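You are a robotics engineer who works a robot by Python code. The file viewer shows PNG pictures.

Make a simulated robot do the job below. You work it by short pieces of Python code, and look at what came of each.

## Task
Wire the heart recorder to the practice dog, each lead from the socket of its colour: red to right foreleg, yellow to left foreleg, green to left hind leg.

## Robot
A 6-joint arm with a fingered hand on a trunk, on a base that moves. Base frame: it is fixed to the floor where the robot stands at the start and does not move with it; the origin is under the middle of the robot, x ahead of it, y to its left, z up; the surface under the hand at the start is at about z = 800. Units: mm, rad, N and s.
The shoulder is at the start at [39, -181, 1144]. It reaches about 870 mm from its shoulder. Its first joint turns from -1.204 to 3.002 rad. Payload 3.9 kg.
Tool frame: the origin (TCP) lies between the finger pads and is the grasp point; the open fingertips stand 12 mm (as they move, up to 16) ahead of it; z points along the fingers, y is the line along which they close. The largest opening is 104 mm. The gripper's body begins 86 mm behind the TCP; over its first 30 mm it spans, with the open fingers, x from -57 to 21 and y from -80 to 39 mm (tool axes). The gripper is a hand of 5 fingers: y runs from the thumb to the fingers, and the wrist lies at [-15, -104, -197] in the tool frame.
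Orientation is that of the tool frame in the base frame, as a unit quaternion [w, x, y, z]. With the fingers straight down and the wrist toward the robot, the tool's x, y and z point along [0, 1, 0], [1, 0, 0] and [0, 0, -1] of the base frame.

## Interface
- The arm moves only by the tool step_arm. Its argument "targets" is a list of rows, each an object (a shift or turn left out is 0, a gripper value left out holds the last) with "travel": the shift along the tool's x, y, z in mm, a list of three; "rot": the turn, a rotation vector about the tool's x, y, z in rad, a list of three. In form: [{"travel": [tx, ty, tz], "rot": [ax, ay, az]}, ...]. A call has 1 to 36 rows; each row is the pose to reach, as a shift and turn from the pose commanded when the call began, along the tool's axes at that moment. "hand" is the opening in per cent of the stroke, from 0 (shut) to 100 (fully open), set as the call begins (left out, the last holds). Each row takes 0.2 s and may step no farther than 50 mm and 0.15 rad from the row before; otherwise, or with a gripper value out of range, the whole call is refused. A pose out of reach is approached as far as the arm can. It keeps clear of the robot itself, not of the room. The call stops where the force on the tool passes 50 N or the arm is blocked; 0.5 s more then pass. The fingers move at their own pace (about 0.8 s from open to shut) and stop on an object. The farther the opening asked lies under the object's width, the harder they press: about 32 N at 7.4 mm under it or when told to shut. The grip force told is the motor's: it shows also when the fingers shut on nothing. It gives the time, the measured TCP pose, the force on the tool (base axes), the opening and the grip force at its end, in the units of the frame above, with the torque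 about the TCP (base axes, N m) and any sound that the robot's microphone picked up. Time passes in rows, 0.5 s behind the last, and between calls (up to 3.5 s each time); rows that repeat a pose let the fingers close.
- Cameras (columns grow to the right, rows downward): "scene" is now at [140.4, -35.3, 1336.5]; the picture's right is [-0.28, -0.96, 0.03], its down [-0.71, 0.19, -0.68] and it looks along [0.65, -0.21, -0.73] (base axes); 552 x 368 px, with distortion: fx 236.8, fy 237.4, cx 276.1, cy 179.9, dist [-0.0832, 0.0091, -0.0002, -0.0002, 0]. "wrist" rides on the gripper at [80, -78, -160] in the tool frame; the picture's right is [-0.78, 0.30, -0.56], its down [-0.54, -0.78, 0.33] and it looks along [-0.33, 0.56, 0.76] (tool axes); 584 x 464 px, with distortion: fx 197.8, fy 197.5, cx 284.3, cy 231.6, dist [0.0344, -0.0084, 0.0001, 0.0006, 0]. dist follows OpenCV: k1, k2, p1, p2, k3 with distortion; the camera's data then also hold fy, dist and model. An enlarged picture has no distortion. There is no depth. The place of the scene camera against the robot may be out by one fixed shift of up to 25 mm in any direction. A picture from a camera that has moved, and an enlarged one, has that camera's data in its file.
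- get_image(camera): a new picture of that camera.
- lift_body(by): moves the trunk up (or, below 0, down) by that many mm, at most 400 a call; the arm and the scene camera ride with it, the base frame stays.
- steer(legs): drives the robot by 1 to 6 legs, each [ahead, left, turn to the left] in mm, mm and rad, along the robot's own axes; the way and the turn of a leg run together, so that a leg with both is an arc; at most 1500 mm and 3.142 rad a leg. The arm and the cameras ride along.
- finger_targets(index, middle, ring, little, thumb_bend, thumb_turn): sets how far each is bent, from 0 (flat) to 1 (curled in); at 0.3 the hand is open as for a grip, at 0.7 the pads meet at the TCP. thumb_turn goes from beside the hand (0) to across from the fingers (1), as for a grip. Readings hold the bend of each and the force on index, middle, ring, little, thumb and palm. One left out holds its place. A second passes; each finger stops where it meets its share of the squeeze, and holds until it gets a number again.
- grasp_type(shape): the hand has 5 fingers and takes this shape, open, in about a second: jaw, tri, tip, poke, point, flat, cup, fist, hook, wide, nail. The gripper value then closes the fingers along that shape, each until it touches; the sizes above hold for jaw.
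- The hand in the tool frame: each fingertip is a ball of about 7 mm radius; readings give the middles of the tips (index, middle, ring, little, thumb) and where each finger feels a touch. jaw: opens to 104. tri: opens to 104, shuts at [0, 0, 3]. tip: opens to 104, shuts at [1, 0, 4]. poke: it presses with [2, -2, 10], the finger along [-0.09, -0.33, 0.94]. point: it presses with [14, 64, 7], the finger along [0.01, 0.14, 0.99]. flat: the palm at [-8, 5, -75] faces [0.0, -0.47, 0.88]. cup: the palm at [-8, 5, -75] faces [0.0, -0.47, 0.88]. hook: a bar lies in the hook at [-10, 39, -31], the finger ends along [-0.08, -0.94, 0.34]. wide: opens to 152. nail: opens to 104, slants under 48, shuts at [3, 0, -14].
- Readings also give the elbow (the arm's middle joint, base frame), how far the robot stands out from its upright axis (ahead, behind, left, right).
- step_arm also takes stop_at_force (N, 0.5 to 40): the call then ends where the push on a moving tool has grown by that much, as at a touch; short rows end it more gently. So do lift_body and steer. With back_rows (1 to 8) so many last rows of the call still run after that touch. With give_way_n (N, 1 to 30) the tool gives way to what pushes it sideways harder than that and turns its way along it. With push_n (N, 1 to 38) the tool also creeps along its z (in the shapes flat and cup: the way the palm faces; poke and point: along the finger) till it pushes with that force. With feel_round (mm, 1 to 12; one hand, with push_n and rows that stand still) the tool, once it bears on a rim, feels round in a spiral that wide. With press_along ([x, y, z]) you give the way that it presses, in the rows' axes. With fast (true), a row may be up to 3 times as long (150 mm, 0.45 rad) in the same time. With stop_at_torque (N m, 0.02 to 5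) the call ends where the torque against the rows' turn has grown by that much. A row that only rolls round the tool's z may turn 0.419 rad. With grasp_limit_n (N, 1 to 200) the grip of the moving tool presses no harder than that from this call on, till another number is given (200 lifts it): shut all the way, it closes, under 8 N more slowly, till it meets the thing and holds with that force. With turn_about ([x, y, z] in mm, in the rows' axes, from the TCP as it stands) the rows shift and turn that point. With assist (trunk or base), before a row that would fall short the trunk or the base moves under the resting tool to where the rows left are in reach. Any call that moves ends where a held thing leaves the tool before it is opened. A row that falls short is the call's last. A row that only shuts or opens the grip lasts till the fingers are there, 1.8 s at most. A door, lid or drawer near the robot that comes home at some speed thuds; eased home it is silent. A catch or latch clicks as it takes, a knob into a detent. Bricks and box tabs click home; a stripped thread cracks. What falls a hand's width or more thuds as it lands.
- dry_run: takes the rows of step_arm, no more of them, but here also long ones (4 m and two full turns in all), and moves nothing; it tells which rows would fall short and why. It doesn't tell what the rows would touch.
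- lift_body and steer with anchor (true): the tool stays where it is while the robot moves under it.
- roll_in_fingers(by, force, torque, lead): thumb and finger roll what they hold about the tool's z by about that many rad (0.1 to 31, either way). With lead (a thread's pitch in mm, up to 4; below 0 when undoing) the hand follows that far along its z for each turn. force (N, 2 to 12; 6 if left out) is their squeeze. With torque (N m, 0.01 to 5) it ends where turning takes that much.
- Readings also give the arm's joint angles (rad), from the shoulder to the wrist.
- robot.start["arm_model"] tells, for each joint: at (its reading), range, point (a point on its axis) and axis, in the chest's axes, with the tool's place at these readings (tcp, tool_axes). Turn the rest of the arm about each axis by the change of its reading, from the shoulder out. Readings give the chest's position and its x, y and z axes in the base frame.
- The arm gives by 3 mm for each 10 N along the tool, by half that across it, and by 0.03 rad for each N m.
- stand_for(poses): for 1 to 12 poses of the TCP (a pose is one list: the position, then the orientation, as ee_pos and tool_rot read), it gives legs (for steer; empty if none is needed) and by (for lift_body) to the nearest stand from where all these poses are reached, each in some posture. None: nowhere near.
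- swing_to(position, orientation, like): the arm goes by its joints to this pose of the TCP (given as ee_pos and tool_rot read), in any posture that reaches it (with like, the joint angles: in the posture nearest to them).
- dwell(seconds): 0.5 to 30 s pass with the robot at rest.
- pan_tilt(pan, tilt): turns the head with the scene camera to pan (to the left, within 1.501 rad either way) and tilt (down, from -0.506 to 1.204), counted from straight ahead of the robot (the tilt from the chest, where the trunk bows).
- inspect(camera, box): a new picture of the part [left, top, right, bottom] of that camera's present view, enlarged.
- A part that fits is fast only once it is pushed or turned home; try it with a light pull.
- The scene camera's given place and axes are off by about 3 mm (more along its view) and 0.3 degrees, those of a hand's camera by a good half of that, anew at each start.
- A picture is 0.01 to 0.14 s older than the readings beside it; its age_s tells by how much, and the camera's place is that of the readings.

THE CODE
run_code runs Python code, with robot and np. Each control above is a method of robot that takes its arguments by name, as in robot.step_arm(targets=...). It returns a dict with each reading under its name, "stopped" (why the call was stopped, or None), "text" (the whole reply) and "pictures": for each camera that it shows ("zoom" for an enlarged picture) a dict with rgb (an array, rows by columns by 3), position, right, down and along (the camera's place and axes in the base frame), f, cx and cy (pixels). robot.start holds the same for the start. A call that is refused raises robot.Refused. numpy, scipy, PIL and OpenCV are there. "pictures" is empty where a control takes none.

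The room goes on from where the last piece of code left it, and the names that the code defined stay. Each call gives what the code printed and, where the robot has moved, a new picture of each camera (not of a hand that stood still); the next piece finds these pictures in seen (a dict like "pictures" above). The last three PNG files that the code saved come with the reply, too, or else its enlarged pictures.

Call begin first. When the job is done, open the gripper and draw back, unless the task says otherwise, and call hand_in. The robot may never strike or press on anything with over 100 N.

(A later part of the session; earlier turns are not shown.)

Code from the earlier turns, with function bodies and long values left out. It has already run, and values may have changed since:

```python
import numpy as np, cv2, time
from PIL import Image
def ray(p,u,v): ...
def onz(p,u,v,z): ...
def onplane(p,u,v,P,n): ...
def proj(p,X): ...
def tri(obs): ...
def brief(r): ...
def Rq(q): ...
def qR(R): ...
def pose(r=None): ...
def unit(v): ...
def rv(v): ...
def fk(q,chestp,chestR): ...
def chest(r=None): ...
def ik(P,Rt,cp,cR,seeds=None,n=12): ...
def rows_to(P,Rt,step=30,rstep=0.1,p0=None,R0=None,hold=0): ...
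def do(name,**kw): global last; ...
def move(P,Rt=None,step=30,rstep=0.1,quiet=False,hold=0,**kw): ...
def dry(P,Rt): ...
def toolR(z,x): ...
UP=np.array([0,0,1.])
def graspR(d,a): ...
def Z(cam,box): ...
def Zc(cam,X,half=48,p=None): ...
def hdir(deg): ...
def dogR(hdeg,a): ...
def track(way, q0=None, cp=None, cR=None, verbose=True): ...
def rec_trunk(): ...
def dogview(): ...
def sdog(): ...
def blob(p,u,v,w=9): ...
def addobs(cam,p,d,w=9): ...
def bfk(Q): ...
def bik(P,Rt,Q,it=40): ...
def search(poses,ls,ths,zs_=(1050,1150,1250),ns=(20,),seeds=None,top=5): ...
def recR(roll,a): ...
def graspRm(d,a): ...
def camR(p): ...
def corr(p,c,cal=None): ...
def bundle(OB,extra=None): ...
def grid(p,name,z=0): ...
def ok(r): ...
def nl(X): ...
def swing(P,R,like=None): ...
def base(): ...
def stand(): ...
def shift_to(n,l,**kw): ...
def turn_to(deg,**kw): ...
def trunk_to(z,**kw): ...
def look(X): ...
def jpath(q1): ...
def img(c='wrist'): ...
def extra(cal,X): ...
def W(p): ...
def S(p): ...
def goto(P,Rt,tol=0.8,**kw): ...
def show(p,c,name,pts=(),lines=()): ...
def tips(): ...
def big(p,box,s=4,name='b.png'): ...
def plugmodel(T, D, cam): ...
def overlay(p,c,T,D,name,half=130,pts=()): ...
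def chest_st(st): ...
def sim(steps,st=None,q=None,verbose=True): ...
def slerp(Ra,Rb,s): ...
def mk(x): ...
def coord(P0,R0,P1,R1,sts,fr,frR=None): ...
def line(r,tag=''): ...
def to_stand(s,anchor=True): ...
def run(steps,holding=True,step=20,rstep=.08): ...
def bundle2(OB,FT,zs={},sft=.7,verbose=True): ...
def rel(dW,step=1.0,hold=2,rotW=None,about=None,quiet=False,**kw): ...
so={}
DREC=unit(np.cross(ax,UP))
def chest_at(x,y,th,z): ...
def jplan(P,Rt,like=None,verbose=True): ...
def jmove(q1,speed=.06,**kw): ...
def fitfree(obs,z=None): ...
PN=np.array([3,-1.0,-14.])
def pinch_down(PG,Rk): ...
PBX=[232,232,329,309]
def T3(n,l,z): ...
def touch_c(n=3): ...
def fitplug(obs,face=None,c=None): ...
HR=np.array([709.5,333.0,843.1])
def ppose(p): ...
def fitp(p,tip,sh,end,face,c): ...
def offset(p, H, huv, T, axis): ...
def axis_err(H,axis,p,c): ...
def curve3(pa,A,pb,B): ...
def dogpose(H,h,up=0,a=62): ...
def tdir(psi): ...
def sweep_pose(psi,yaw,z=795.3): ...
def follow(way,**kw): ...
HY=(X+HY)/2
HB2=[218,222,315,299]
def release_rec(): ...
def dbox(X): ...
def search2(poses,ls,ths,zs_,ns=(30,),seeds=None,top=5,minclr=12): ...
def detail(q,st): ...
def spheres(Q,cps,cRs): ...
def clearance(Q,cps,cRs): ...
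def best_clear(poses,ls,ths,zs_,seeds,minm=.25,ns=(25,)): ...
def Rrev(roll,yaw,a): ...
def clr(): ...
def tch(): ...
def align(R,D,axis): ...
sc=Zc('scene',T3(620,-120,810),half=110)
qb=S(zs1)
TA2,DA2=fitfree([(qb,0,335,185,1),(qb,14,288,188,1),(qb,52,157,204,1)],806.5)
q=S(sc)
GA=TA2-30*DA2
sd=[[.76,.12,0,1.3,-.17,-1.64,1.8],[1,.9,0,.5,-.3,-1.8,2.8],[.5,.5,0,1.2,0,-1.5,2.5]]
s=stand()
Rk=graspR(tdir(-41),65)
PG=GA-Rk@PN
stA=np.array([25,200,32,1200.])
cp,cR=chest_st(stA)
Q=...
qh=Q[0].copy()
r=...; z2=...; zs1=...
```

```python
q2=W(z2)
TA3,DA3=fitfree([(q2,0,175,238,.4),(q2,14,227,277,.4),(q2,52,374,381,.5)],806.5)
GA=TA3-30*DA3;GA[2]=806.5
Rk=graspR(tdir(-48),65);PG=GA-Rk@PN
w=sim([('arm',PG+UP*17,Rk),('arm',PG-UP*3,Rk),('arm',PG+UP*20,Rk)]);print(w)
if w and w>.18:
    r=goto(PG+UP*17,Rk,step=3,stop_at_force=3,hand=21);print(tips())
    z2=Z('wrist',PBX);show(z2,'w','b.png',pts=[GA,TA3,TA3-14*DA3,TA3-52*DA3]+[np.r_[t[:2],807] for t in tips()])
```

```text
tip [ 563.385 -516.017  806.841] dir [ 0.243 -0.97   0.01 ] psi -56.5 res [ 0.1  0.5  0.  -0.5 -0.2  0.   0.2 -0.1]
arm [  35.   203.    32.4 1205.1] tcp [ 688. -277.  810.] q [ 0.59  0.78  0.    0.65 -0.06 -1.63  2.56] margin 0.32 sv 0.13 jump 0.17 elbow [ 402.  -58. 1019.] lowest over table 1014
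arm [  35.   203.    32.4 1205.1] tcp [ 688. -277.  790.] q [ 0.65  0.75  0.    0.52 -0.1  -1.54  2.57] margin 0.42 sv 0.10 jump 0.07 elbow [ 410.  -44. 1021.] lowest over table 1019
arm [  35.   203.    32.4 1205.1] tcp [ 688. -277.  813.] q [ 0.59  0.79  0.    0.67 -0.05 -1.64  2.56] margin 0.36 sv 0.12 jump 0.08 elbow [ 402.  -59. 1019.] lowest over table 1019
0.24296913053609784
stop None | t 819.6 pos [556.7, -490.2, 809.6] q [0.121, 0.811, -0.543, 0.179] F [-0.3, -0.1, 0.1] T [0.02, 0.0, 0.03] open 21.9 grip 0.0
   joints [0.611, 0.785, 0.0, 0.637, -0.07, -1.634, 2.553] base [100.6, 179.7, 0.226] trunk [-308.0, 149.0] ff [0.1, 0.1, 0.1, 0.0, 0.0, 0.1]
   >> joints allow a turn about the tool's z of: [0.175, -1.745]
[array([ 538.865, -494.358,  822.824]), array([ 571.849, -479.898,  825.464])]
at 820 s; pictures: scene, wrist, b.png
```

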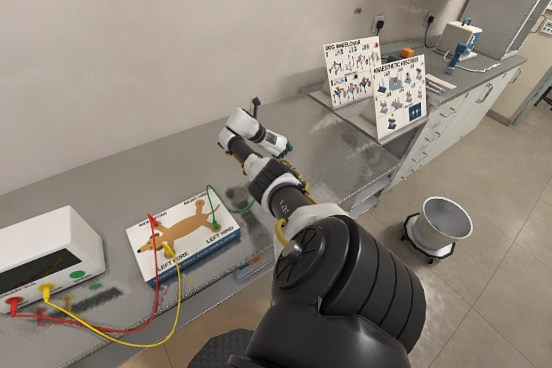

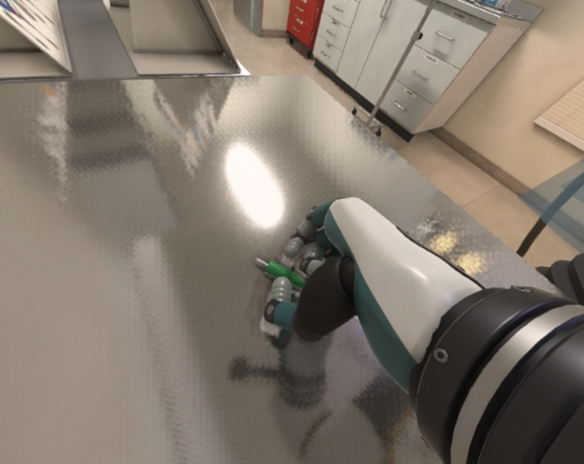

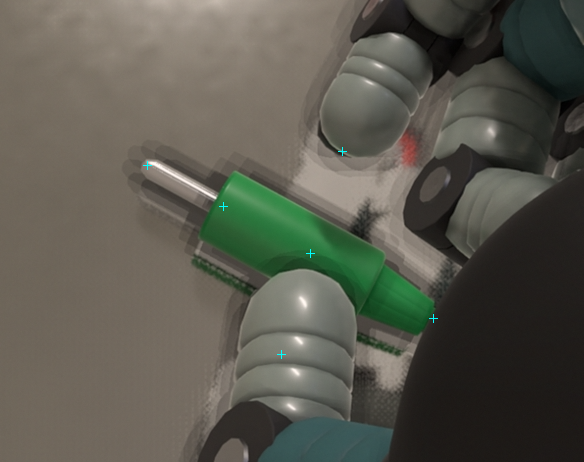

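```python
print(pinch_down(PG,Rk))
z2=Z('wrist',PBX)
```

```text
stop stopped in row 14: the force on the tool changed by as much as was asked; the commanded pose now lies on the row's line, as far along as the tool got | t 822.8 pos [556.6, -490.1, 793.9] q [0.121, 0.812, -0.542, 0.179] F [-0.5, 0.6, 2.4] T [0.01, -0.02, -0.01] open 21.4 grip 0.1
   joints [0.651, 0.764, 0.0, 0.543, -0.105, -1.567, 2.56] base [100.6, 179.7, 0.226] trunk [-310.0, 148.0] ff [0.6, 0.0, 0.1, 0.0, 1.9, 0.0]
   >> touch: [[-2.6, 18.3, -7.7], -, -, -, [-1.8, -21.0, -7.4]]
   >> joints allow a turn about the tool's z of: [0.0, -2.094]
   >> stopped in row 14: the force on the tool changed by as much as was asked; the commanded pose now lies on the row's line, as far along as the tool got
stop None | t 824.4 pos [556.4, -489.8, 793.9] q [0.12, 0.812, -0.543, 0.18] F [0.4, -0.6, 2.4] T [0.05, 0.01, -0.02] open 22.5 grip 0.0
   joints [0.646, 0.764, 0.0, 0.55, -0.101, -1.569, 2.562] base [100.6, 179.7, 0.226] trunk [-310.0, 148.0] ff [0.0, 0.1, 0.1, 0.0, 1.9, 0.0]
   >> mean force: [0.0, -0.17, 2.15]
   >> touch: [-, -, -, -, [-1.8, -20.8, -7.0]]
   >> joints allow a turn about the tool's z of: [0.0, -2.094]
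[array([ 538.248, -493.028,  807.823]), array([ 572.142, -478.431,  807.815])]
stop None | t 826.8 pos [556.4, -489.7, 793.8] q [0.121, 0.812, -0.542, 0.179] F [0.4, 1.1, 1.1] T [0.01, 0.01, 0.0] open 7.0 grip 3.0
   joints [0.648, 0.764, 0.0, 0.548, -0.103, -1.569, 2.562] base [100.6, 179.7, 0.226] trunk [-310.0, 148.0] ff [3.9, 0.1, 0.0, 0.0, 3.5, 0.0]
   >> mean force: [-0.04, 0.16, 1.65]
   >> touch: [[2.3, 6.4, -12.2], -, -, -, [2.2, -7.9, -13.2]]
   >> joints allow a turn about the tool's z of: [0.0, -2.094]
[array([ 546.904, -491.258,  806.367]), array([ 566.974, -481.689,  808.313])] [[3.3, 9.4, -12.3], [-8.6, -3.8, -53.7], [-25.0, -5.9, -61.2], [-36.2, -7.0, -65.9], [3.1, -12.8, -14.6]]
stop None | t 827.9 pos [556.3, -489.8, 793.6] q [0.121, 0.812, -0.542, 0.179] F [0.3, 0.0, 1.0] T [0.01, 0.0, 0.03] open 6.4 grip 6.0
   joints [0.648, 0.764, 0.0, 0.548, -0.103, -1.569, 2.562] base [100.6, 179.7, 0.226] trunk [-310.0, 148.0] ff [5.6, 0.0, 0.0, 0.0, 5.7, 0.1]
   >> mean force: [0.39, 0.1, 1.09]
   >> touch: [[3.6, 4.6, -13.5], -, -, -, [1.8, -7.5, -13.2]]
   >> joints allow a turn about the tool's z of: [0.0, -2.094]
stop None | t 830.9 pos [556.4, -489.8, 800.0] q [0.121, 0.812, -0.542, 0.179] F [0.3, 0.4, -0.6] T [-0.03, 0.02, -0.01] open 5.7 grip 13.4
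   joints [0.621, 0.775, 0.0, 0.6, -0.082, -1.604, 2.559] base [100.6, 179.7, 0.226] trunk [-310.0, 148.0] ff [11.2, 0.0, 0.1, 0.0, 11.0, 0.0]
   >> mean force: [-0.28, -0.1, -0.01]
   >> touch: [[5.4, 4.0, -12.2], -, -, -, [4.3, -7.0, -12.3]]
   >> joints allow a turn about the tool's z of: [0.175, -1.92]
[[4.8, 9.5, -12.3], [-9.0, -3.0, -57.4], [-25.2, -4.6, -64.9], [-36.7, -5.5, -70.4], [3.2, -11.5, -15.4]]
True
at 831 s; pictures: scene, wrist, 835_zoom.png
```

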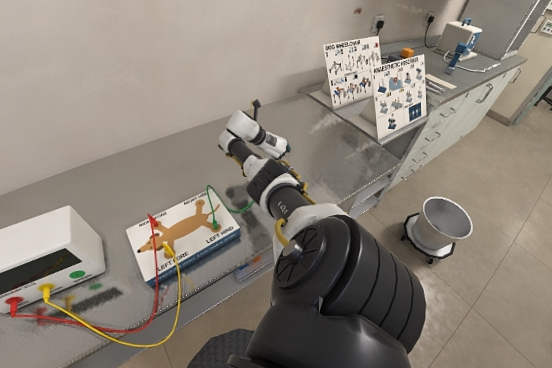

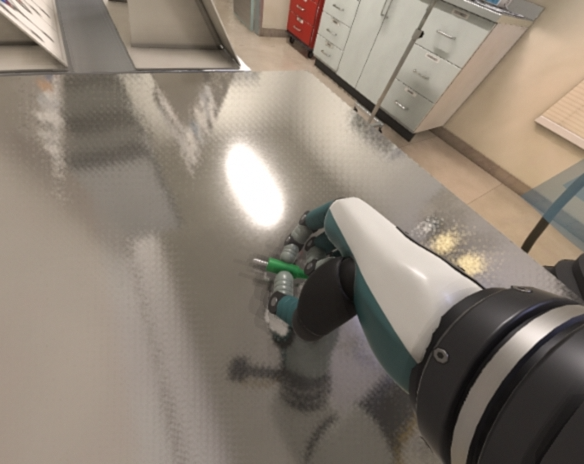

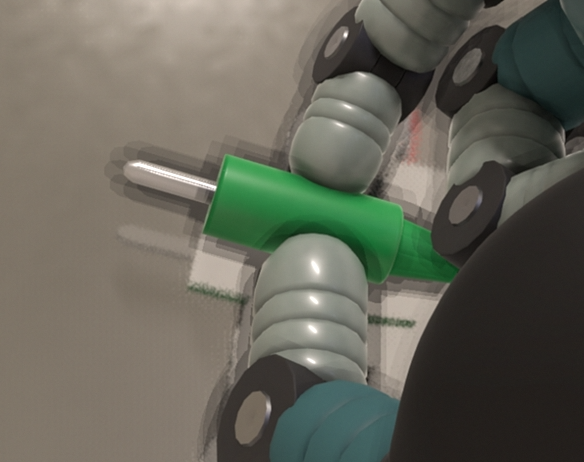

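```python
HG=np.array(so['G'],float);print(HG,nl(HG),HY,nl(HY),so)
P0,R0=pose();s=stand()
Rr=recR(35,62)
Tg=np.array([31,-2,-1.])
Pend=HG-DREC*30-Rr@Tg
print('end',nl(Pend))
P1=P0+UP*(1330-s[3])
P2=T3(455,-170,985)
steps=[('ride',[s[0],s[1],s[2],1330])]+coord(P1,R0,P2,Rr,[None,[35,210,20,1330],[36,230,8,1330]],[.35,.7,1.],[.45,.8,1.])+[('anchor',[36,240,0,1330]),('ride',[36,820,0,1330]),('arm',Pend+UP*80-DREC*25,Rr),('arm',Pend,Rr),('arm',Pend+DREC*46,Rr)]
print(sim(steps))
```

```text
[653.491 206.331 842.493] [548. 412. 842.] [680.786 269.021 843.641] [552. 480. 844.] {'R': array([709.542, 333.66 , 843.093]), 'Y': array([680.682, 269.173, 843.778]), 'G': array([653.491, 206.331, 842.493])}
end [491. 424. 829.]
ride [  35.   203.    32.4 1330. ] tcp [ 690. -279.  932.] q [ 0.73  0.73  0.    0.37 -0.2  -1.5   2.56] margin 0.34 sv 0.06 jump 0.23 elbow [ 418.  -34. 1170.] lowest over table 1170
arm FAIL 4 / 5 [-0.655  1.509  0.     1.617  1.007 -1.281  3.002]
None
at 831 s; pictures: none, as the robot has not moved
```

```python
Pa=T3(660,-260,850);Ra=graspR(tdir(-30),64)
Pb=T3(600,-220,900);Rb=slerp(graspR(tdir(-15),63),Rr,.3)
Pc=T3(530,-170,950);Rc=slerp(Rb,Rr,.6)
P2=T3(455,-150,985)
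steps=[('arm',Pa,Ra),('anchor',[35,203,18,1250]),('arm',Pb,Rb),('anchor',[35,220,5,1300]),('arm',Pc,Rc),('anchor',[36,240,0,1330]),('arm',P2,Rr),('ride',[36,820,0,1330]),('arm',Pend+UP*80-DREC*25,Rr),('arm',Pend,Rr),('arm',Pend+DREC*46,Rr)]
print(sim(steps))
```

```text
arm [  35.   203.    32.4 1205.1] tcp [ 660. -260.  850.] q [-0.08  1.1   0.    1.44  0.44 -1.72  2.71] margin 0.25 sv 0.13 jump 0.37 elbow [ 321. -183. 1054.] lowest over table 1006
anchor [  35.  203.   18. 1250.] tcp [ 660. -260.  850.] q [ 0.56  0.51  0.    0.94 -0.33 -1.55  2.29] margin 0.27 sv 0.21 jump 0.30 elbow [ 321.  -68. 1017.] lowest over table 1002
arm [  35.  203.   18. 1250.] tcp [ 600. -220.  900.] q [ 0.03  0.85  0.    1.75  0.23 -1.67  2.35] margin 0.32 sv 0.22 jump 0.25 elbow [ 215. -193. 1033.] lowest over table 1004
anchor [  35.  220.    5. 1300.] tcp [ 600. -220.  900.] q [ 0.4   0.37  0.    1.35 -0.21 -1.47  1.96] margin 0.36 sv 0.30 jump 0.17 elbow [ 218.  -68. 1028.] lowest over table 9999
arm [  35.  220.    5. 1300.] tcp [ 530. -170.  950.] q [ 0.12  0.6   0.    1.9   0.27 -1.7   2.14] margin 0.31 sv 0.27 jump 0.21 elbow [ 140. -142. 1034.] lowest over table 9999
anchor [  36.  240.    0. 1330.] tcp [ 530. -170.  950.] q [ 0.22  0.43  0.    1.73  0.14 -1.61  1.96] margin 0.35 sv 0.32 jump 0.10 elbow [ 141.  -83. 1046.] lowest over table 9999
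arm [  36.  240.    0. 1330.] tcp [ 455. -150.  985.] q [-0.15  0.9   0.    2.13  0.65 -1.47  2.36] margin 0.37 sv 0.16 jump 0.23 elbow [  44. -203. 1126.] lowest over table 9999
ride [  36.  820.    0. 1330.] tcp [455. 430. 985.] q [-0.15  0.9   0.    2.13  0.65 -1.47  2.36] margin 0.38 sv 0.16 jump 0.00 elbow [  44.  377. 1126.] lowest over table 9999
arm [  36.  820.    0. 1330.] tcp [466. 426. 909.] q [-0.09  0.63  0.    1.91  0.46 -1.4   2.14] margin 0.45 sv 0.21 jump 0.11 elbow [  50.  440. 1065.] lowest over table 9999
arm [  36.  820.    0. 1330.] tcp [491. 424. 829.] q [ 0.02  0.45  0.    1.59  0.32 -1.23  1.96] margin 0.60 sv 0.36 jump 0.11 elbow [  81.  493. 1034.] lowest over table 9999
arm [  36.  820.    0. 1330.] tcp [537. 420. 829.] q [ 0.19  0.39  0.    1.4   0.29 -1.22  1.89] margin 0.54 sv 0.43 jump 0.10 elbow [ 133.  510. 1037.] lowest over table 9999
0.251924685609733
at 831 s; pictures: none, as the robot has not moved
```

```python
steps0=[('arm',P0+UP*25,R0)]+steps
print(run(steps0[:8],step=15,rstep=.06));tch()
look(T3(500,0,880));z2=Z('wrist',PBX)
```

```text
arm stop None pos [555.9, -489.6, 824.9] F [0.6, 0.2, -1.2] ff 12.2 12.1 q [ 0.57  0.81  0.    0.73 -0.03 -1.7   2.55] stand [  35.   203.    32.4 1205.1] []
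arm stop None pos [535.3, -465.6, 851.3] F [0.0, -0.6, 0.3] ff 12.3 12.5 q [-0.1   1.13  0.    1.45  0.45 -1.72  2.72] stand [  35.   203.    32.4 1203.9] []
anchor stop None pos [536.6, -464.0, 849.2] F [-0.1, 0.0, -0.5] ff 12.1 12.0 q [ 0.56  0.52  0.    0.95 -0.33 -1.56  2.28] stand [  32.9  206.9   18.3 1248.2] []
arm stop None pos [491.5, -407.9, 901.4] F [-1.0, -0.3, -0.1] ff 12.1 12.1 q [ 0.04  0.87  0.    1.76  0.24 -1.68  2.35] stand [  32.9  206.9   18.3 1247.5] []
anchor stop None pos [491.3, -408.3, 899.0] F [0.5, -0.1, -0.3] ff 12.8 12.3 q [ 0.41  0.33  0.    1.36 -0.25 -1.48  1.95] stand [  32.8  210.     4.4 1301.1] []
arm stop None pos [443.1, -337.9, 952.0] F [0.1, 0.0, 0.1] ff 13.3 12.8 q [ 0.17  0.52  0.    1.9   0.2  -1.74  2.09] stand [  32.8  210.     4.4 1300.6] []
anchor stop None pos [444.9, -340.7, 951.2] F [-0.3, -0.2, 0.3] ff 13.4 12.2 q [ 0.22  0.46  0.    1.75  0.16 -1.63  1.97] stand [  35.5  240.6    0.4 1326.5] []
arm stop None pos [378.0, -291.2, 985.9] F [0.5, 0.2, -0.1] ff 12.6 11.6 q [-0.19  0.96  0.    2.16  0.67 -1.45  2.42] stand [  35.5  240.6    0.4 1328. ] []
True
['touch: [[3.8, 4.3, -10.2], -, -, -, [4.2, -7.1, -10.5]]'] [6.2, 8.3, -12.8] [1.9, -12.2, -14.8] [12.6, 0.0, 0.1, 0.0, 11.6, 0.1]
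at 854 s; pictures: scene, wrist, 850_zoom.png
```

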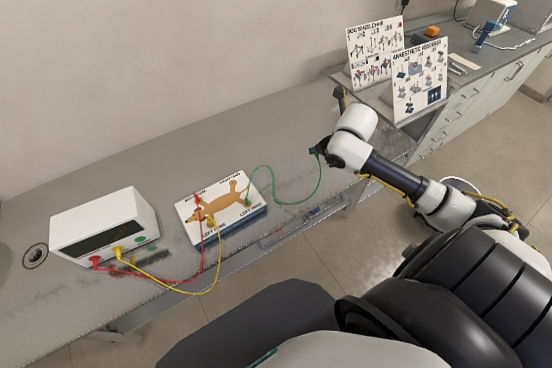

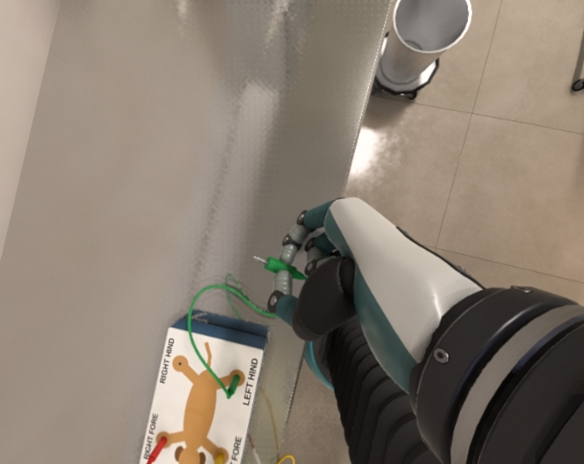

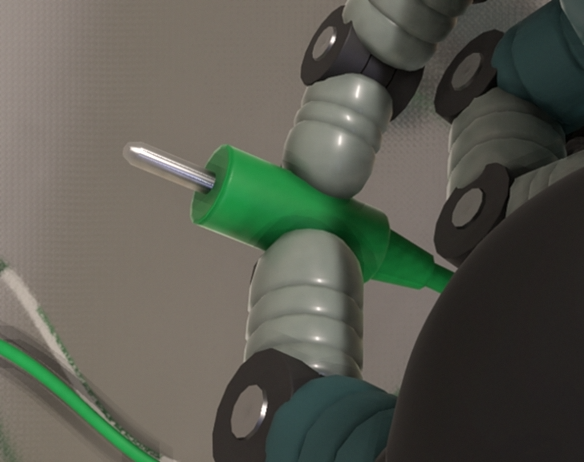

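```python
print(run([('ride',[30,540,0,1330])]));tch()
look(T3(470,150,880));sa=Zc('scene',T3(470,120,880),half=100);Image.fromarray(sa['rgb']).save('a.png')
```

```text
ride stop None pos [471.8, -7.0, 985.7] F [-0.3, -0.3, -0.1] ff 12.8 11.9 q [-0.18  0.95  0.    2.17  0.66 -1.46  2.42] stand [  30.9  539.7    0.2 1326.7] []
True
['touch: [[6.3, 4.0, -10.2], -, -, -, [5.6, -7.3, -13.5]]'] [6.2, 8.3, -12.8] [4.6, -12.4, -14.7] [12.8, 0.0, 0.0, 0.0, 11.9, 0.0]
at 859 s; pictures: scene, wrist, a.png
```

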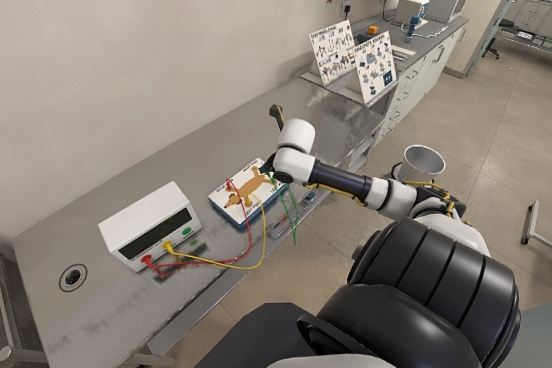

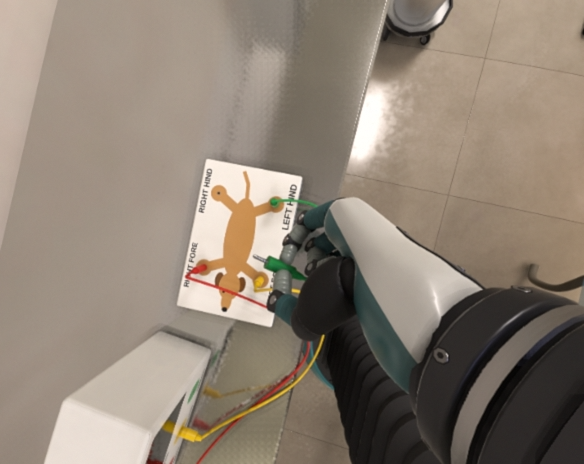

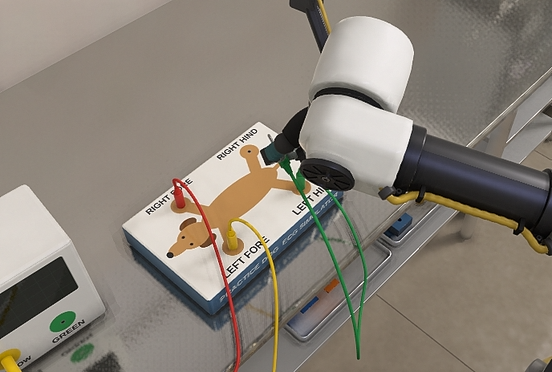

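```python
print(run([('ride',[36,820,0,1330])]));tch()
look(T3(480,330,860));sa=Zc('scene',T3(470,300,870),half=100);Image.fromarray(sa['rgb']).save('a.png')
z2=Z('wrist',PBX);Image.fromarray(z2['rgb']).save('b.png')
```

```text
ride stop None pos [571.2, 255.1, 985.3] F [0.1, 0.6, -0.2] ff 12.9 11.9 q [-0.18  0.95  0.    2.17  0.66 -1.46  2.42] stand [  35.   821.6   -0.1 1327.4] []
True
['touch: [[7.8, 3.9, -10.8], -, -, -, [5.0, -7.0, -12.8]]'] [6.2, 8.3, -12.8] [4.6, -12.4, -14.7] [12.9, 0.0, 0.0, 0.1, 11.9, 0.1]
at 862 s; pictures: scene, wrist, a.png, b.png
```

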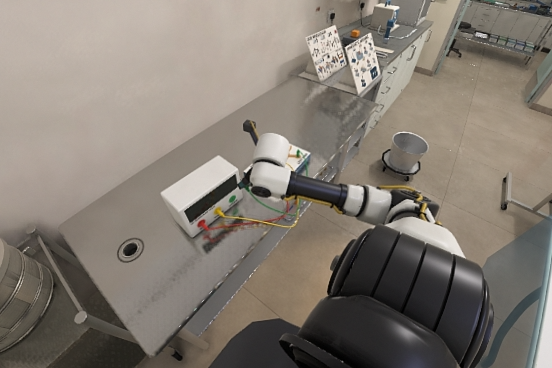

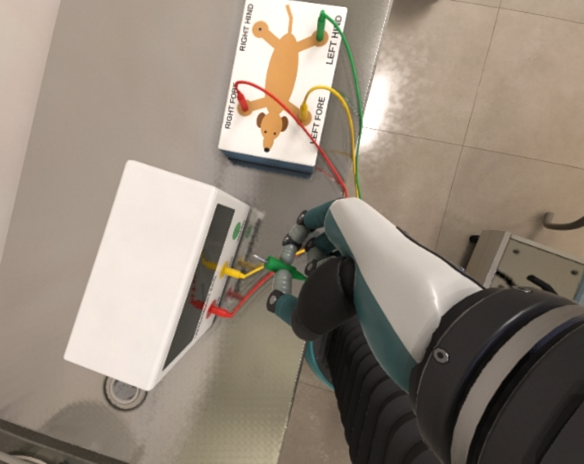

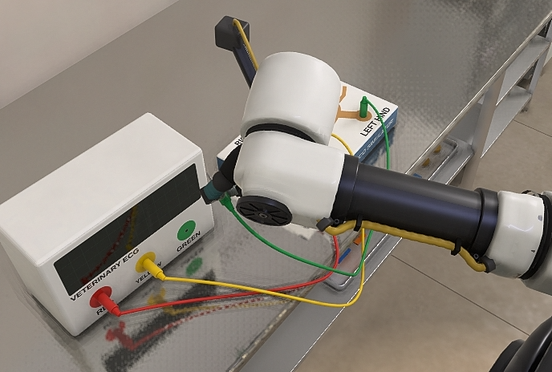

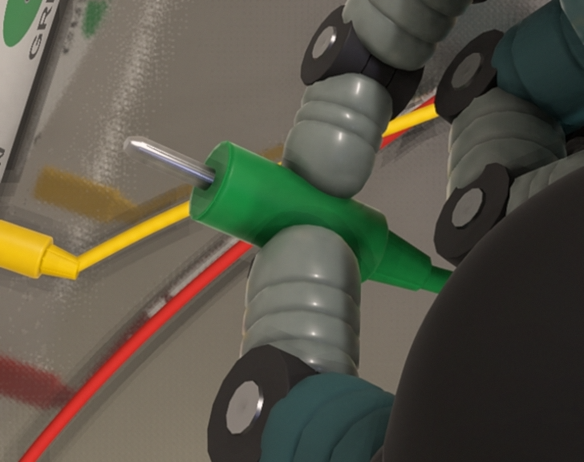

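```python
big(z2,(100,110,290,250),5,'a.png')
c=touch_c(4);print(c)
Tt,Dt=fitp(z2,(124,142),(212,180),(431,277),0.36,c)
P,R=pose();print('pin world dir',R@Dt,np.degrees(np.arccos((R@Dt)@DREC)))
```

```text
[  6.188  -1.387 -11.613]
tip [34.939 -4.92  -9.256] dir [ 0.992 -0.094  0.088] a 84.9 side -5.4 pinch s 29.1 face 0.30 res [ 0.8  0.2 -0.2 -0.1 -1.6 -1.1  0.1  1.1  0.3 -1.8]
pin world dir [ 0.776 -0.509  0.374] 23.836363574956447
at 864 s; pictures: scene, wrist, a.png
```

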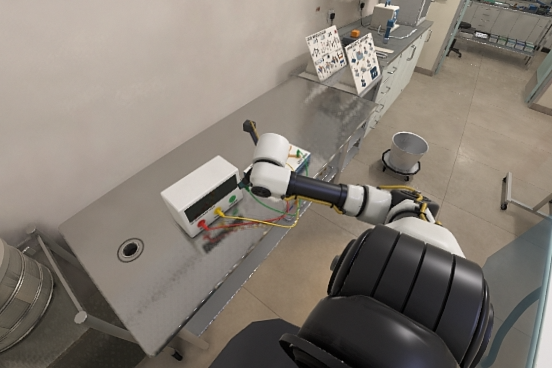

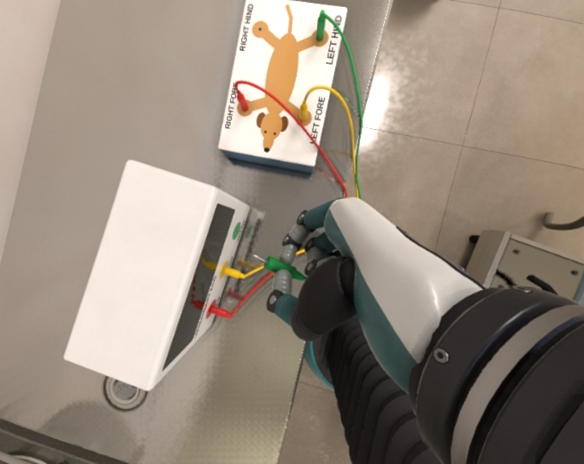

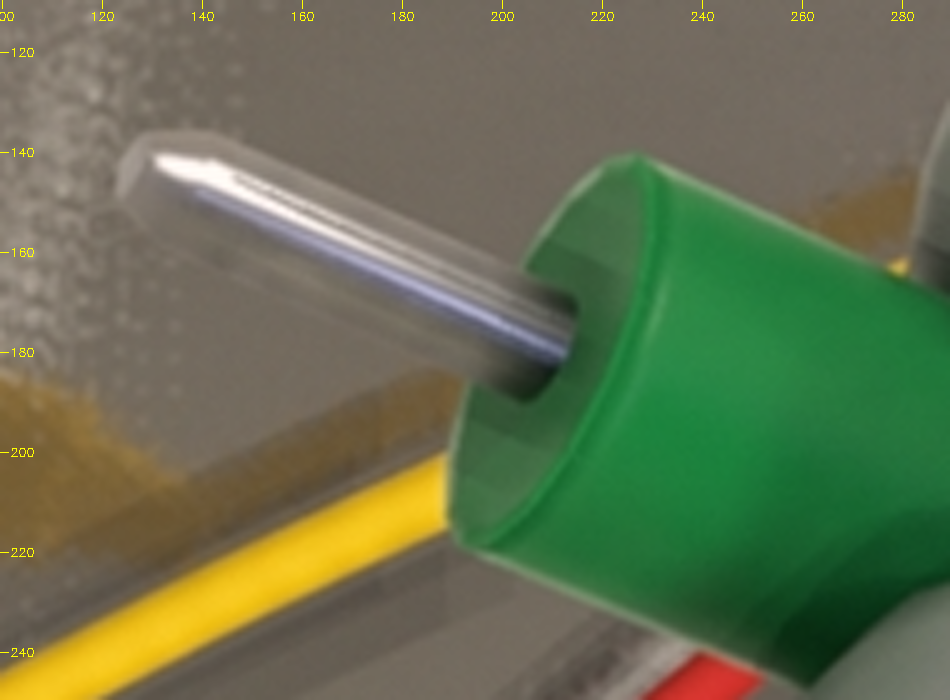

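```python
Tt,Dt=fitp(z2,(125,144),(209,179),(431,277),0.31,c)
Rr=recR(35,65)
Pd=HG-DREC*20-Rr@Tt
print(sim([('arm',Pd+UP*50-DREC*8,Rr),('arm',Pd,Rr),('arm',Pd+DREC*36,Rr)]))
r=move(Pd+UP*50-DREC*8,Rr,step=12,stop_at_force=4);p0=Z('wrist',[195,195,315,290]);show(p0,'w','a.png',pts=[HG])
if ok(r):
    r=goto(Pd,Rr,step=4,stop_at_force=3);p1=Z('wrist',HB2);show(p1,'w','b.png',pts=[HG]);tch()
    sa=Zc('scene',T3(500,420,850),half=50);Image.fromarray(sa['rgb']).save('c.png')
```

```text
tip [34.625 -4.642 -8.254] dir [ 0.99  -0.089  0.112] a 83.5 side -5.1 pinch s 28.8 face 0.28 res [-0.3 -0.4  1.1  0.8 -1.  -1.   0.1  1.  -0.2 -0.9]
arm [  35.   821.5   -0.1 1328. ] tcp [492. 425. 872.] q [ 0.05  0.51  0.    1.7   0.39 -1.4   1.97] margin 0.43 sv 0.20 jump 0.15 elbow [  89.  477. 1043.] lowest over table 9999
arm [  35.   821.5   -0.1 1328. ] tcp [500. 425. 822.] q [ 0.09  0.43  0.    1.51  0.33 -1.27  1.89] margin 0.58 sv 0.42 jump 0.10 elbow [ 101.  500. 1033.] lowest over table 9999
arm [  35.   821.5   -0.1 1328. ] tcp [536. 422. 822.] q [ 0.23  0.38  0.    1.36  0.3  -1.25  1.83] margin 0.53 sv 0.41 jump 0.08 elbow [ 142.  513. 1038.] lowest over table 9999
0.43307313841619477
stop None | t 870.3 pos [605.5, 237.2, 871.1] q [-0.244, 0.899, -0.255, 0.261] F [1.0, -0.5, 0.4] T [-0.01, 0.04, 0.01] open 4.5 grip 13.7
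   joints [0.037, 0.511, 0.0, 1.731, 0.384, -1.419, 1.977] base [306.5, 762.9, -0.341] trunk [-430.0, 27.0] ff [12.9, 0.0, 0.0, 0.0, 11.8, 0.1]
   >> touch: [[6.2, 3.4, -10.1], -, -, -, [5.2, -6.4, -13.1]]
   >> joints allow a turn about the tool's z of: [1.571, -1.396]
stop None | t 873.4 pos [613.2, 233.3, 822.5] q [-0.246, 0.897, -0.256, 0.264] F [0.8, 0.3, 0.3] T [-0.02, 0.02, -0.01] open 4.5 grip 13.5
   joints [0.072, 0.435, 0.0, 1.552, 0.328, -1.281, 1.913] base [306.5, 762.9, -0.341] trunk [-430.0, 27.0] ff [12.9, 0.1, 0.0, 0.0, 12.0, 0.0]
   >> touch: [[6.4, 4.1, -9.7], -, -, -, [5.3, -7.2, -12.8]]
   >> joints allow a turn about the tool's z of: [1.571, -1.222]
['touch: [[6.4, 4.1, -9.7], -, -, -, [5.3, -7.2, -12.8]]'] [6.2, 8.3, -12.8] [4.6, -12.4, -14.7] [12.9, 0.1, 0.0, 0.0, 12.0, 0.0]
at 873 s; pictures: scene, wrist, a.png, b.png, c.png
```

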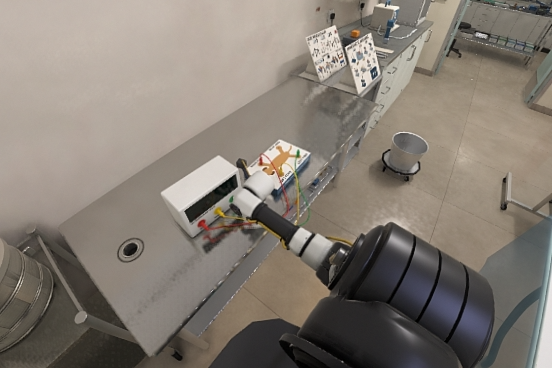

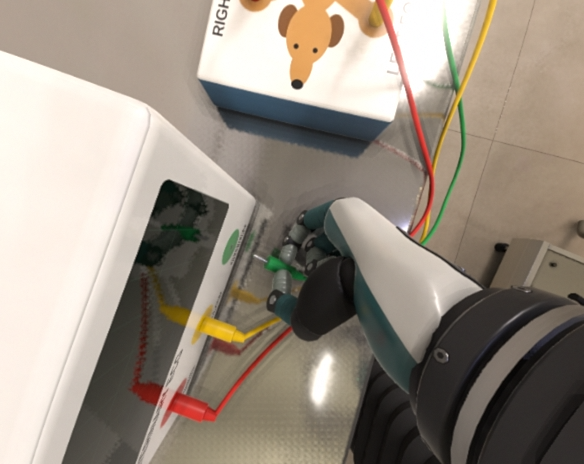

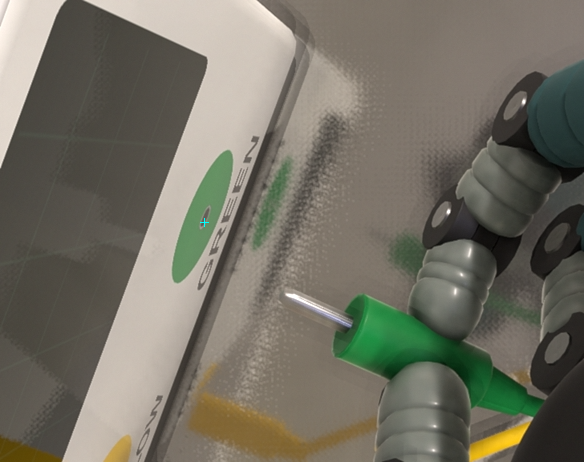

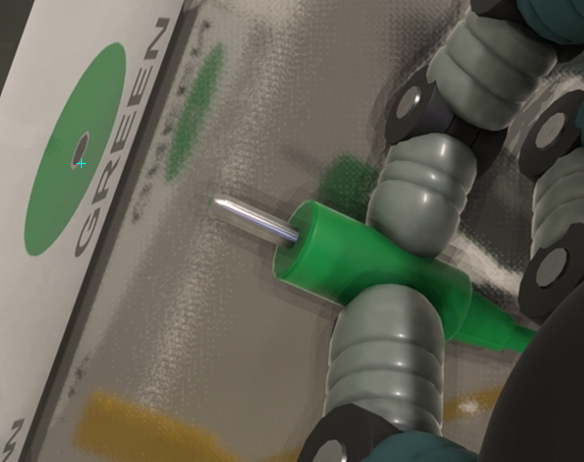

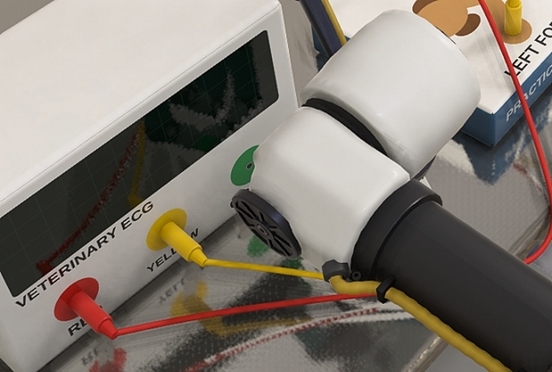

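```python
print(onz(W(p0),205,216,843.4),onz(W(p1),80,150,843.4),tri([(W(p0),205,216),(W(p1),80,150)]),2*HY-HR)
HG=2*HY-HR;HG[2]=843.4
c=touch_c(4);print(c)
Tt,Dt=fitp(p1,(210,203),(295,240),(517,338),0.30,c)
P,R=pose();print('pin world dir',R@Dt,np.degrees(np.arccos((R@Dt)@DREC)))
a_,lat,v=offset(p1,HG,(80,150),Tt,DREC)
r=rel(lat-1.5*v+DREC*(a_-5),step=1.2,stop_at_force=2)
p1=Z('wrist',HB2);big(p1,(110,120,330,295),4,'a.png');tch()
```

```text
[652.962 204.989 843.4  ] [653.281 204.386 843.4  ] (array([653.916, 204.839, 840.57 ]), [0.33, 0.33]) [652.072 205.042 844.183]
[  6.063  -1.6   -11.263]
tip [34.297 -4.261 -7.781] dir [ 0.989 -0.077  0.124] a 82.8 side -4.4 pinch s 28.6 face 0.27 res [ 0.  -0.1  0.7  0.3 -1.2 -0.8  0.   0.7  0.1 -1.1]
pin world dir [ 0.819 -0.491  0.297] 18.69295387191226
along 19.8  away from camera -1.5  sideways -0.7   (hole vs model [ 1.1 -0.7  0.3])
stop None | t 878.5 pos [626.6, 226.6, 825.0] q [-0.245, 0.896, -0.258, 0.265] F [0.3, -0.7, -0.1] T [0.01, 0.02, -0.01] open 4.5 grip 12.8
   joints [0.126, 0.421, 0.0, 1.499, 0.319, -1.285, 1.892] base [306.5, 762.9, -0.341] trunk [-430.0, 27.0] ff [12.9, 0.0, 0.0, 0.0, 11.9, 0.0]
   >> mean force: [0.3, -0.08, -0.34]
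   >> touch: [[7.0, 4.2, -10.6], -, -, -, [5.0, -6.3, -13.6]]
   >> joints allow a turn about the tool's z of: [1.396, -1.222]
['touch: [[7.0, 4.2, -10.6], -, -, -, [5.0, -6.3, -13.6]]'] [6.2, 8.3, -12.8] [4.6, -12.4, -14.7] [12.9, 0.0, 0.0, 0.0, 11.9, 0.0]
at 879 s; pictures: scene, wrist, a.png
```

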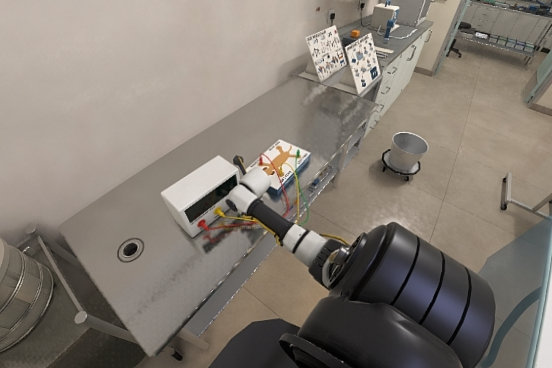

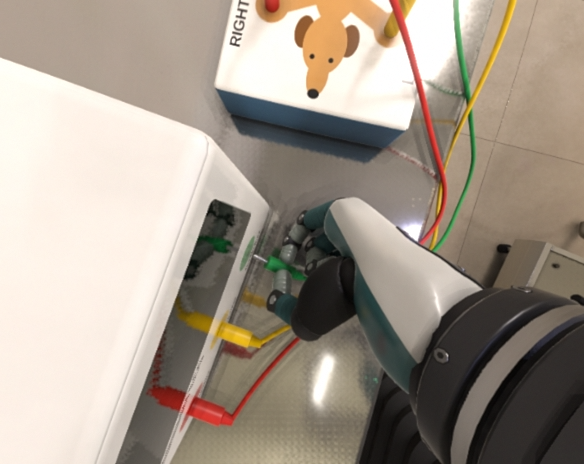

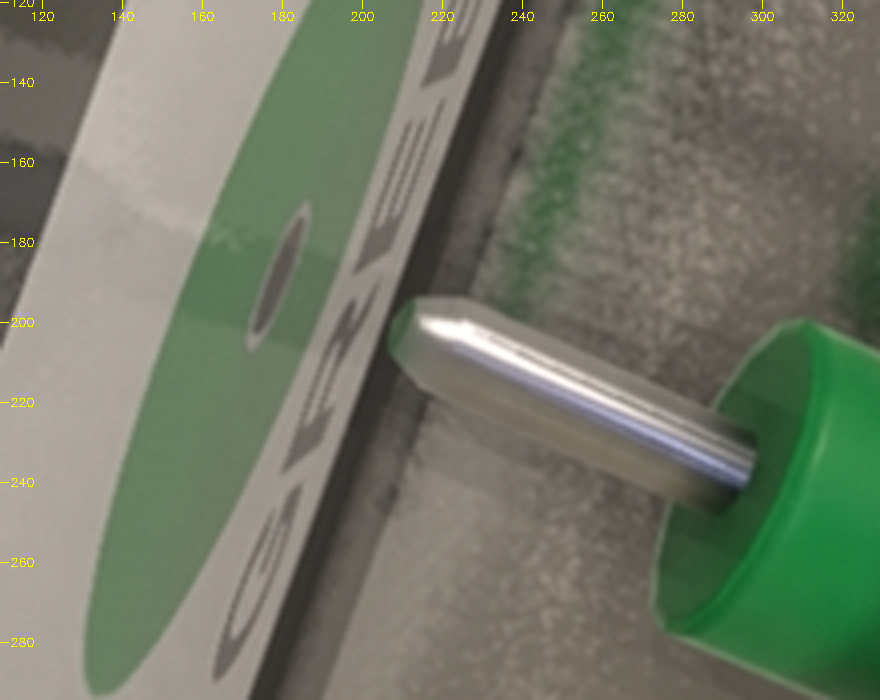

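```python
a_,lat,v=offset(p1,HG,(179,188.5),Tt,DREC)
side=np.cross(DREC,v)
r=rel(side*(lat@side)+DREC*(a_-2.2),step=.6,stop_at_force=2)
p1=Z('wrist',HB2)
def bigc(p,box,s,name,lo=60,hi=190):
    q=dict(p);q['rgb']=np.clip((p['rgb'].astype(float)-lo)*255/(hi-lo),0,255).astype(np.uint8);big(q,box,s,name)
bigc(p1,(130,140,290,265),6,'a.png');tch()
```

```text
along 5.1  away from camera 1.5  sideways -0.4   (hole vs model [0.4 1.  0.2])
stop None | t 880.1 pos [629.2, 225.1, 824.0] q [-0.245, 0.896, -0.258, 0.265] F [-0.7, 0.3, -0.5] T [0.02, 0.02, -0.01] open 4.5 grip 13.9
   joints [0.134, 0.419, 0.0, 1.489, 0.318, -1.283, 1.887] base [306.5, 762.9, -0.341] trunk [-430.0, 27.0] ff [12.9, 0.0, 0.0, 0.0, 11.9, 0.0]
   >> mean force: [0.01, -0.27, -0.23]
   >> touch: [[7.4, 2.9, -10.0], -, -, -, [5.0, -6.8, -12.5]]
   >> joints allow a turn about the tool's z of: [1.396, -1.222]
['touch: [[7.4, 2.9, -10.0], -, -, -, [5.0, -6.8, -12.5]]'] [6.2, 8.3, -12.8] [4.6, -12.4, -14.7] [12.9, 0.0, 0.0, 0.0, 11.9, 0.0]
at 880 s; pictures: scene, wrist, a.png
```

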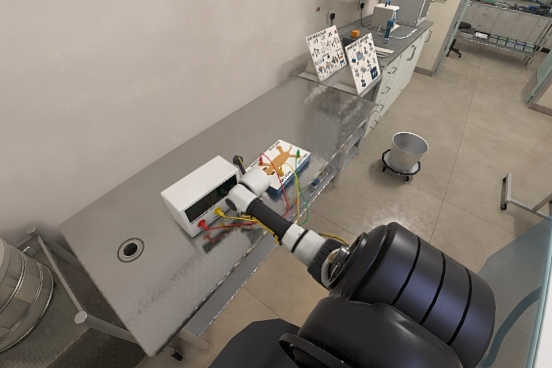

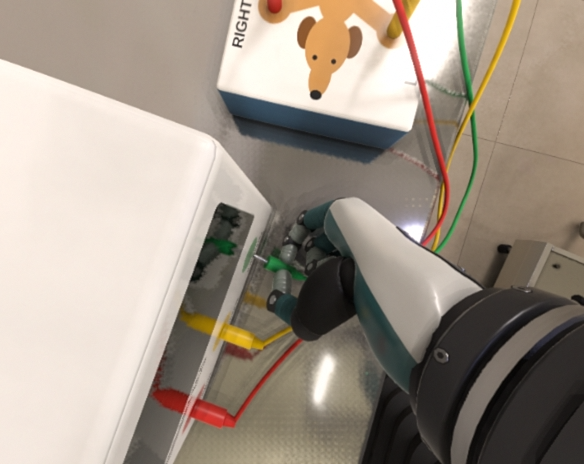

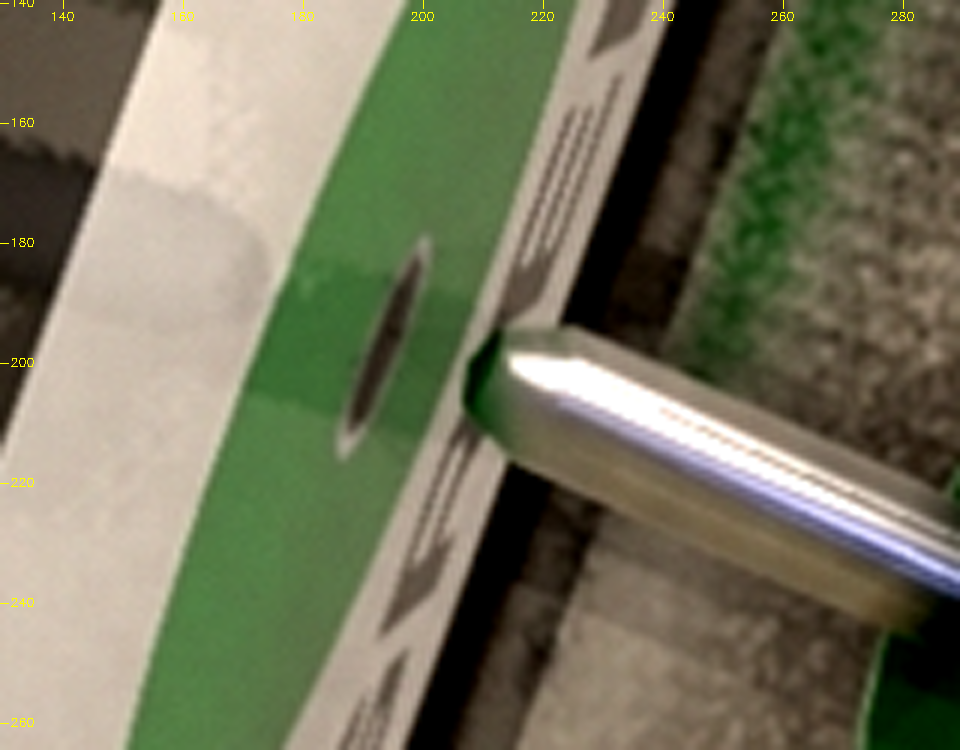

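```python
r=rel(DREC*4.6,step=.4,stop_at_force=2.5)
p1=Z('wrist',HB2);bigc(p1,(150,150,330,290),5,'a.png',40,210);tch()
```

```text
stop stopped in row 10: the force on the tool changed by as much as was asked; the commanded pose now lies on the row's line, as far along as the tool got | t 882.7 pos [631.4, 223.6, 825.6] q [-0.244, 0.897, -0.257, 0.265] F [-1.7, 1.0, 0.4] T [-0.03, -0.05, -0.01] open 4.5 grip 18.1
   joints [0.143, 0.417, 0.0, 1.478, 0.316, -1.283, 1.883] base [306.5, 762.9, -0.341] trunk [-430.0, 27.0] ff [15.7, 0.0, 0.0, 0.1, 16.2, 0.0]
   >> touch: [[5.1, 4.4, -11.2], -, -, -, [4.9, -6.9, -12.0]]
   >> joints allow a turn about the tool's z of: [1.396, -1.222]
   >> stopped in row 10: the force on the tool changed by as much as was asked; the commanded pose now lies on the row's line, as far along as the tool got
['touch: [[5.1, 4.4, -11.2], -, -, -, [4.9, -6.9, -12.0]]'] [3.8, 8.0, -14.0] [5.5, -11.6, -14.8] [15.7, 0.0, 0.0, 0.1, 16.2, 0.0]
at 883 s; pictures: scene, wrist, a.png
```

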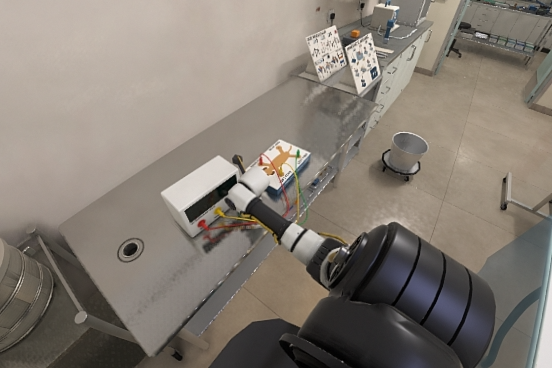

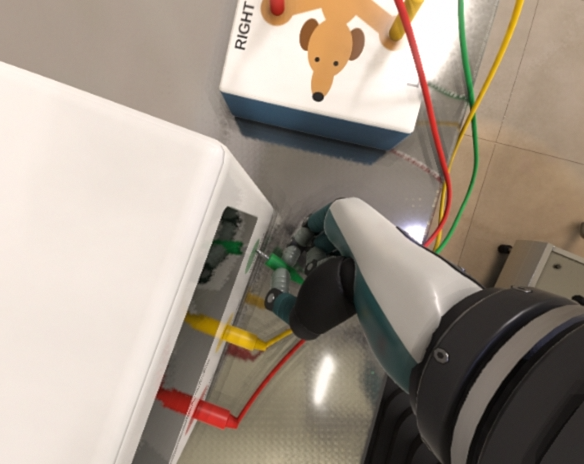

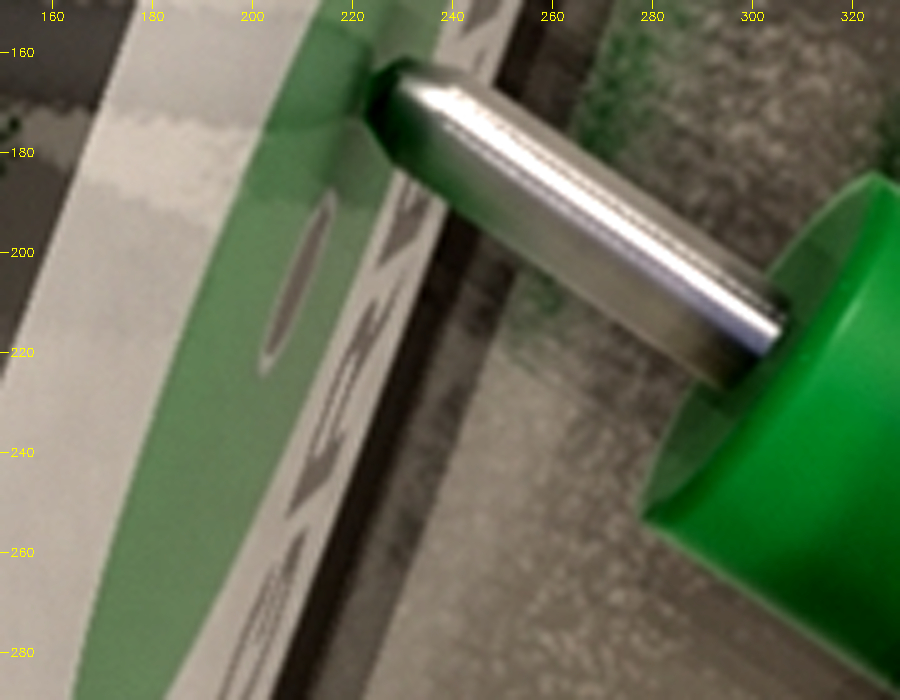

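```python
r=rel(-DREC*6,step=1,hold=3)
c=touch_c(4);print(c);tch()
p1=Z('wrist',HB2);bigc(p1,(150,120,350,280),5,'a.png',40,210);Image.fromarray(p1['rgb']).save('b.png')
```

```text
stop None | t 884.7 pos [627.9, 226.7, 824.3] q [-0.246, 0.896, -0.257, 0.265] F [0.1, 0.2, -0.3] T [-0.01, 0.02, 0.01] open 4.3 grip 13.2
   joints [0.126, 0.422, 0.0, 1.497, 0.321, -1.283, 1.89] base [306.5, 762.9, -0.341] trunk [-430.0, 27.0] ff [12.9, 0.0, 0.0, 0.0, 12.1, 0.1]
   >> mean force: [0.0, 0.0, 0.05]
   >> touch: [[4.8, 3.9, -11.3], -, -, -, [4.8, -7.3, -12.7]]
   >> joints allow a turn about the tool's z of: [1.396, -1.222]
[  3.413  -1.35  -11.95 ]
['touch: [[3.2, 4.0, -10.9], -, -, -, [4.6, -6.7, -13.0]]'] [4.6, 7.5, -12.9] [5.4, -12.3, -15.4] [12.3, 0.0, 0.0, 0.1, 11.8, 0.0]
at 887 s; pictures: scene, wrist, a.png, b.png
```

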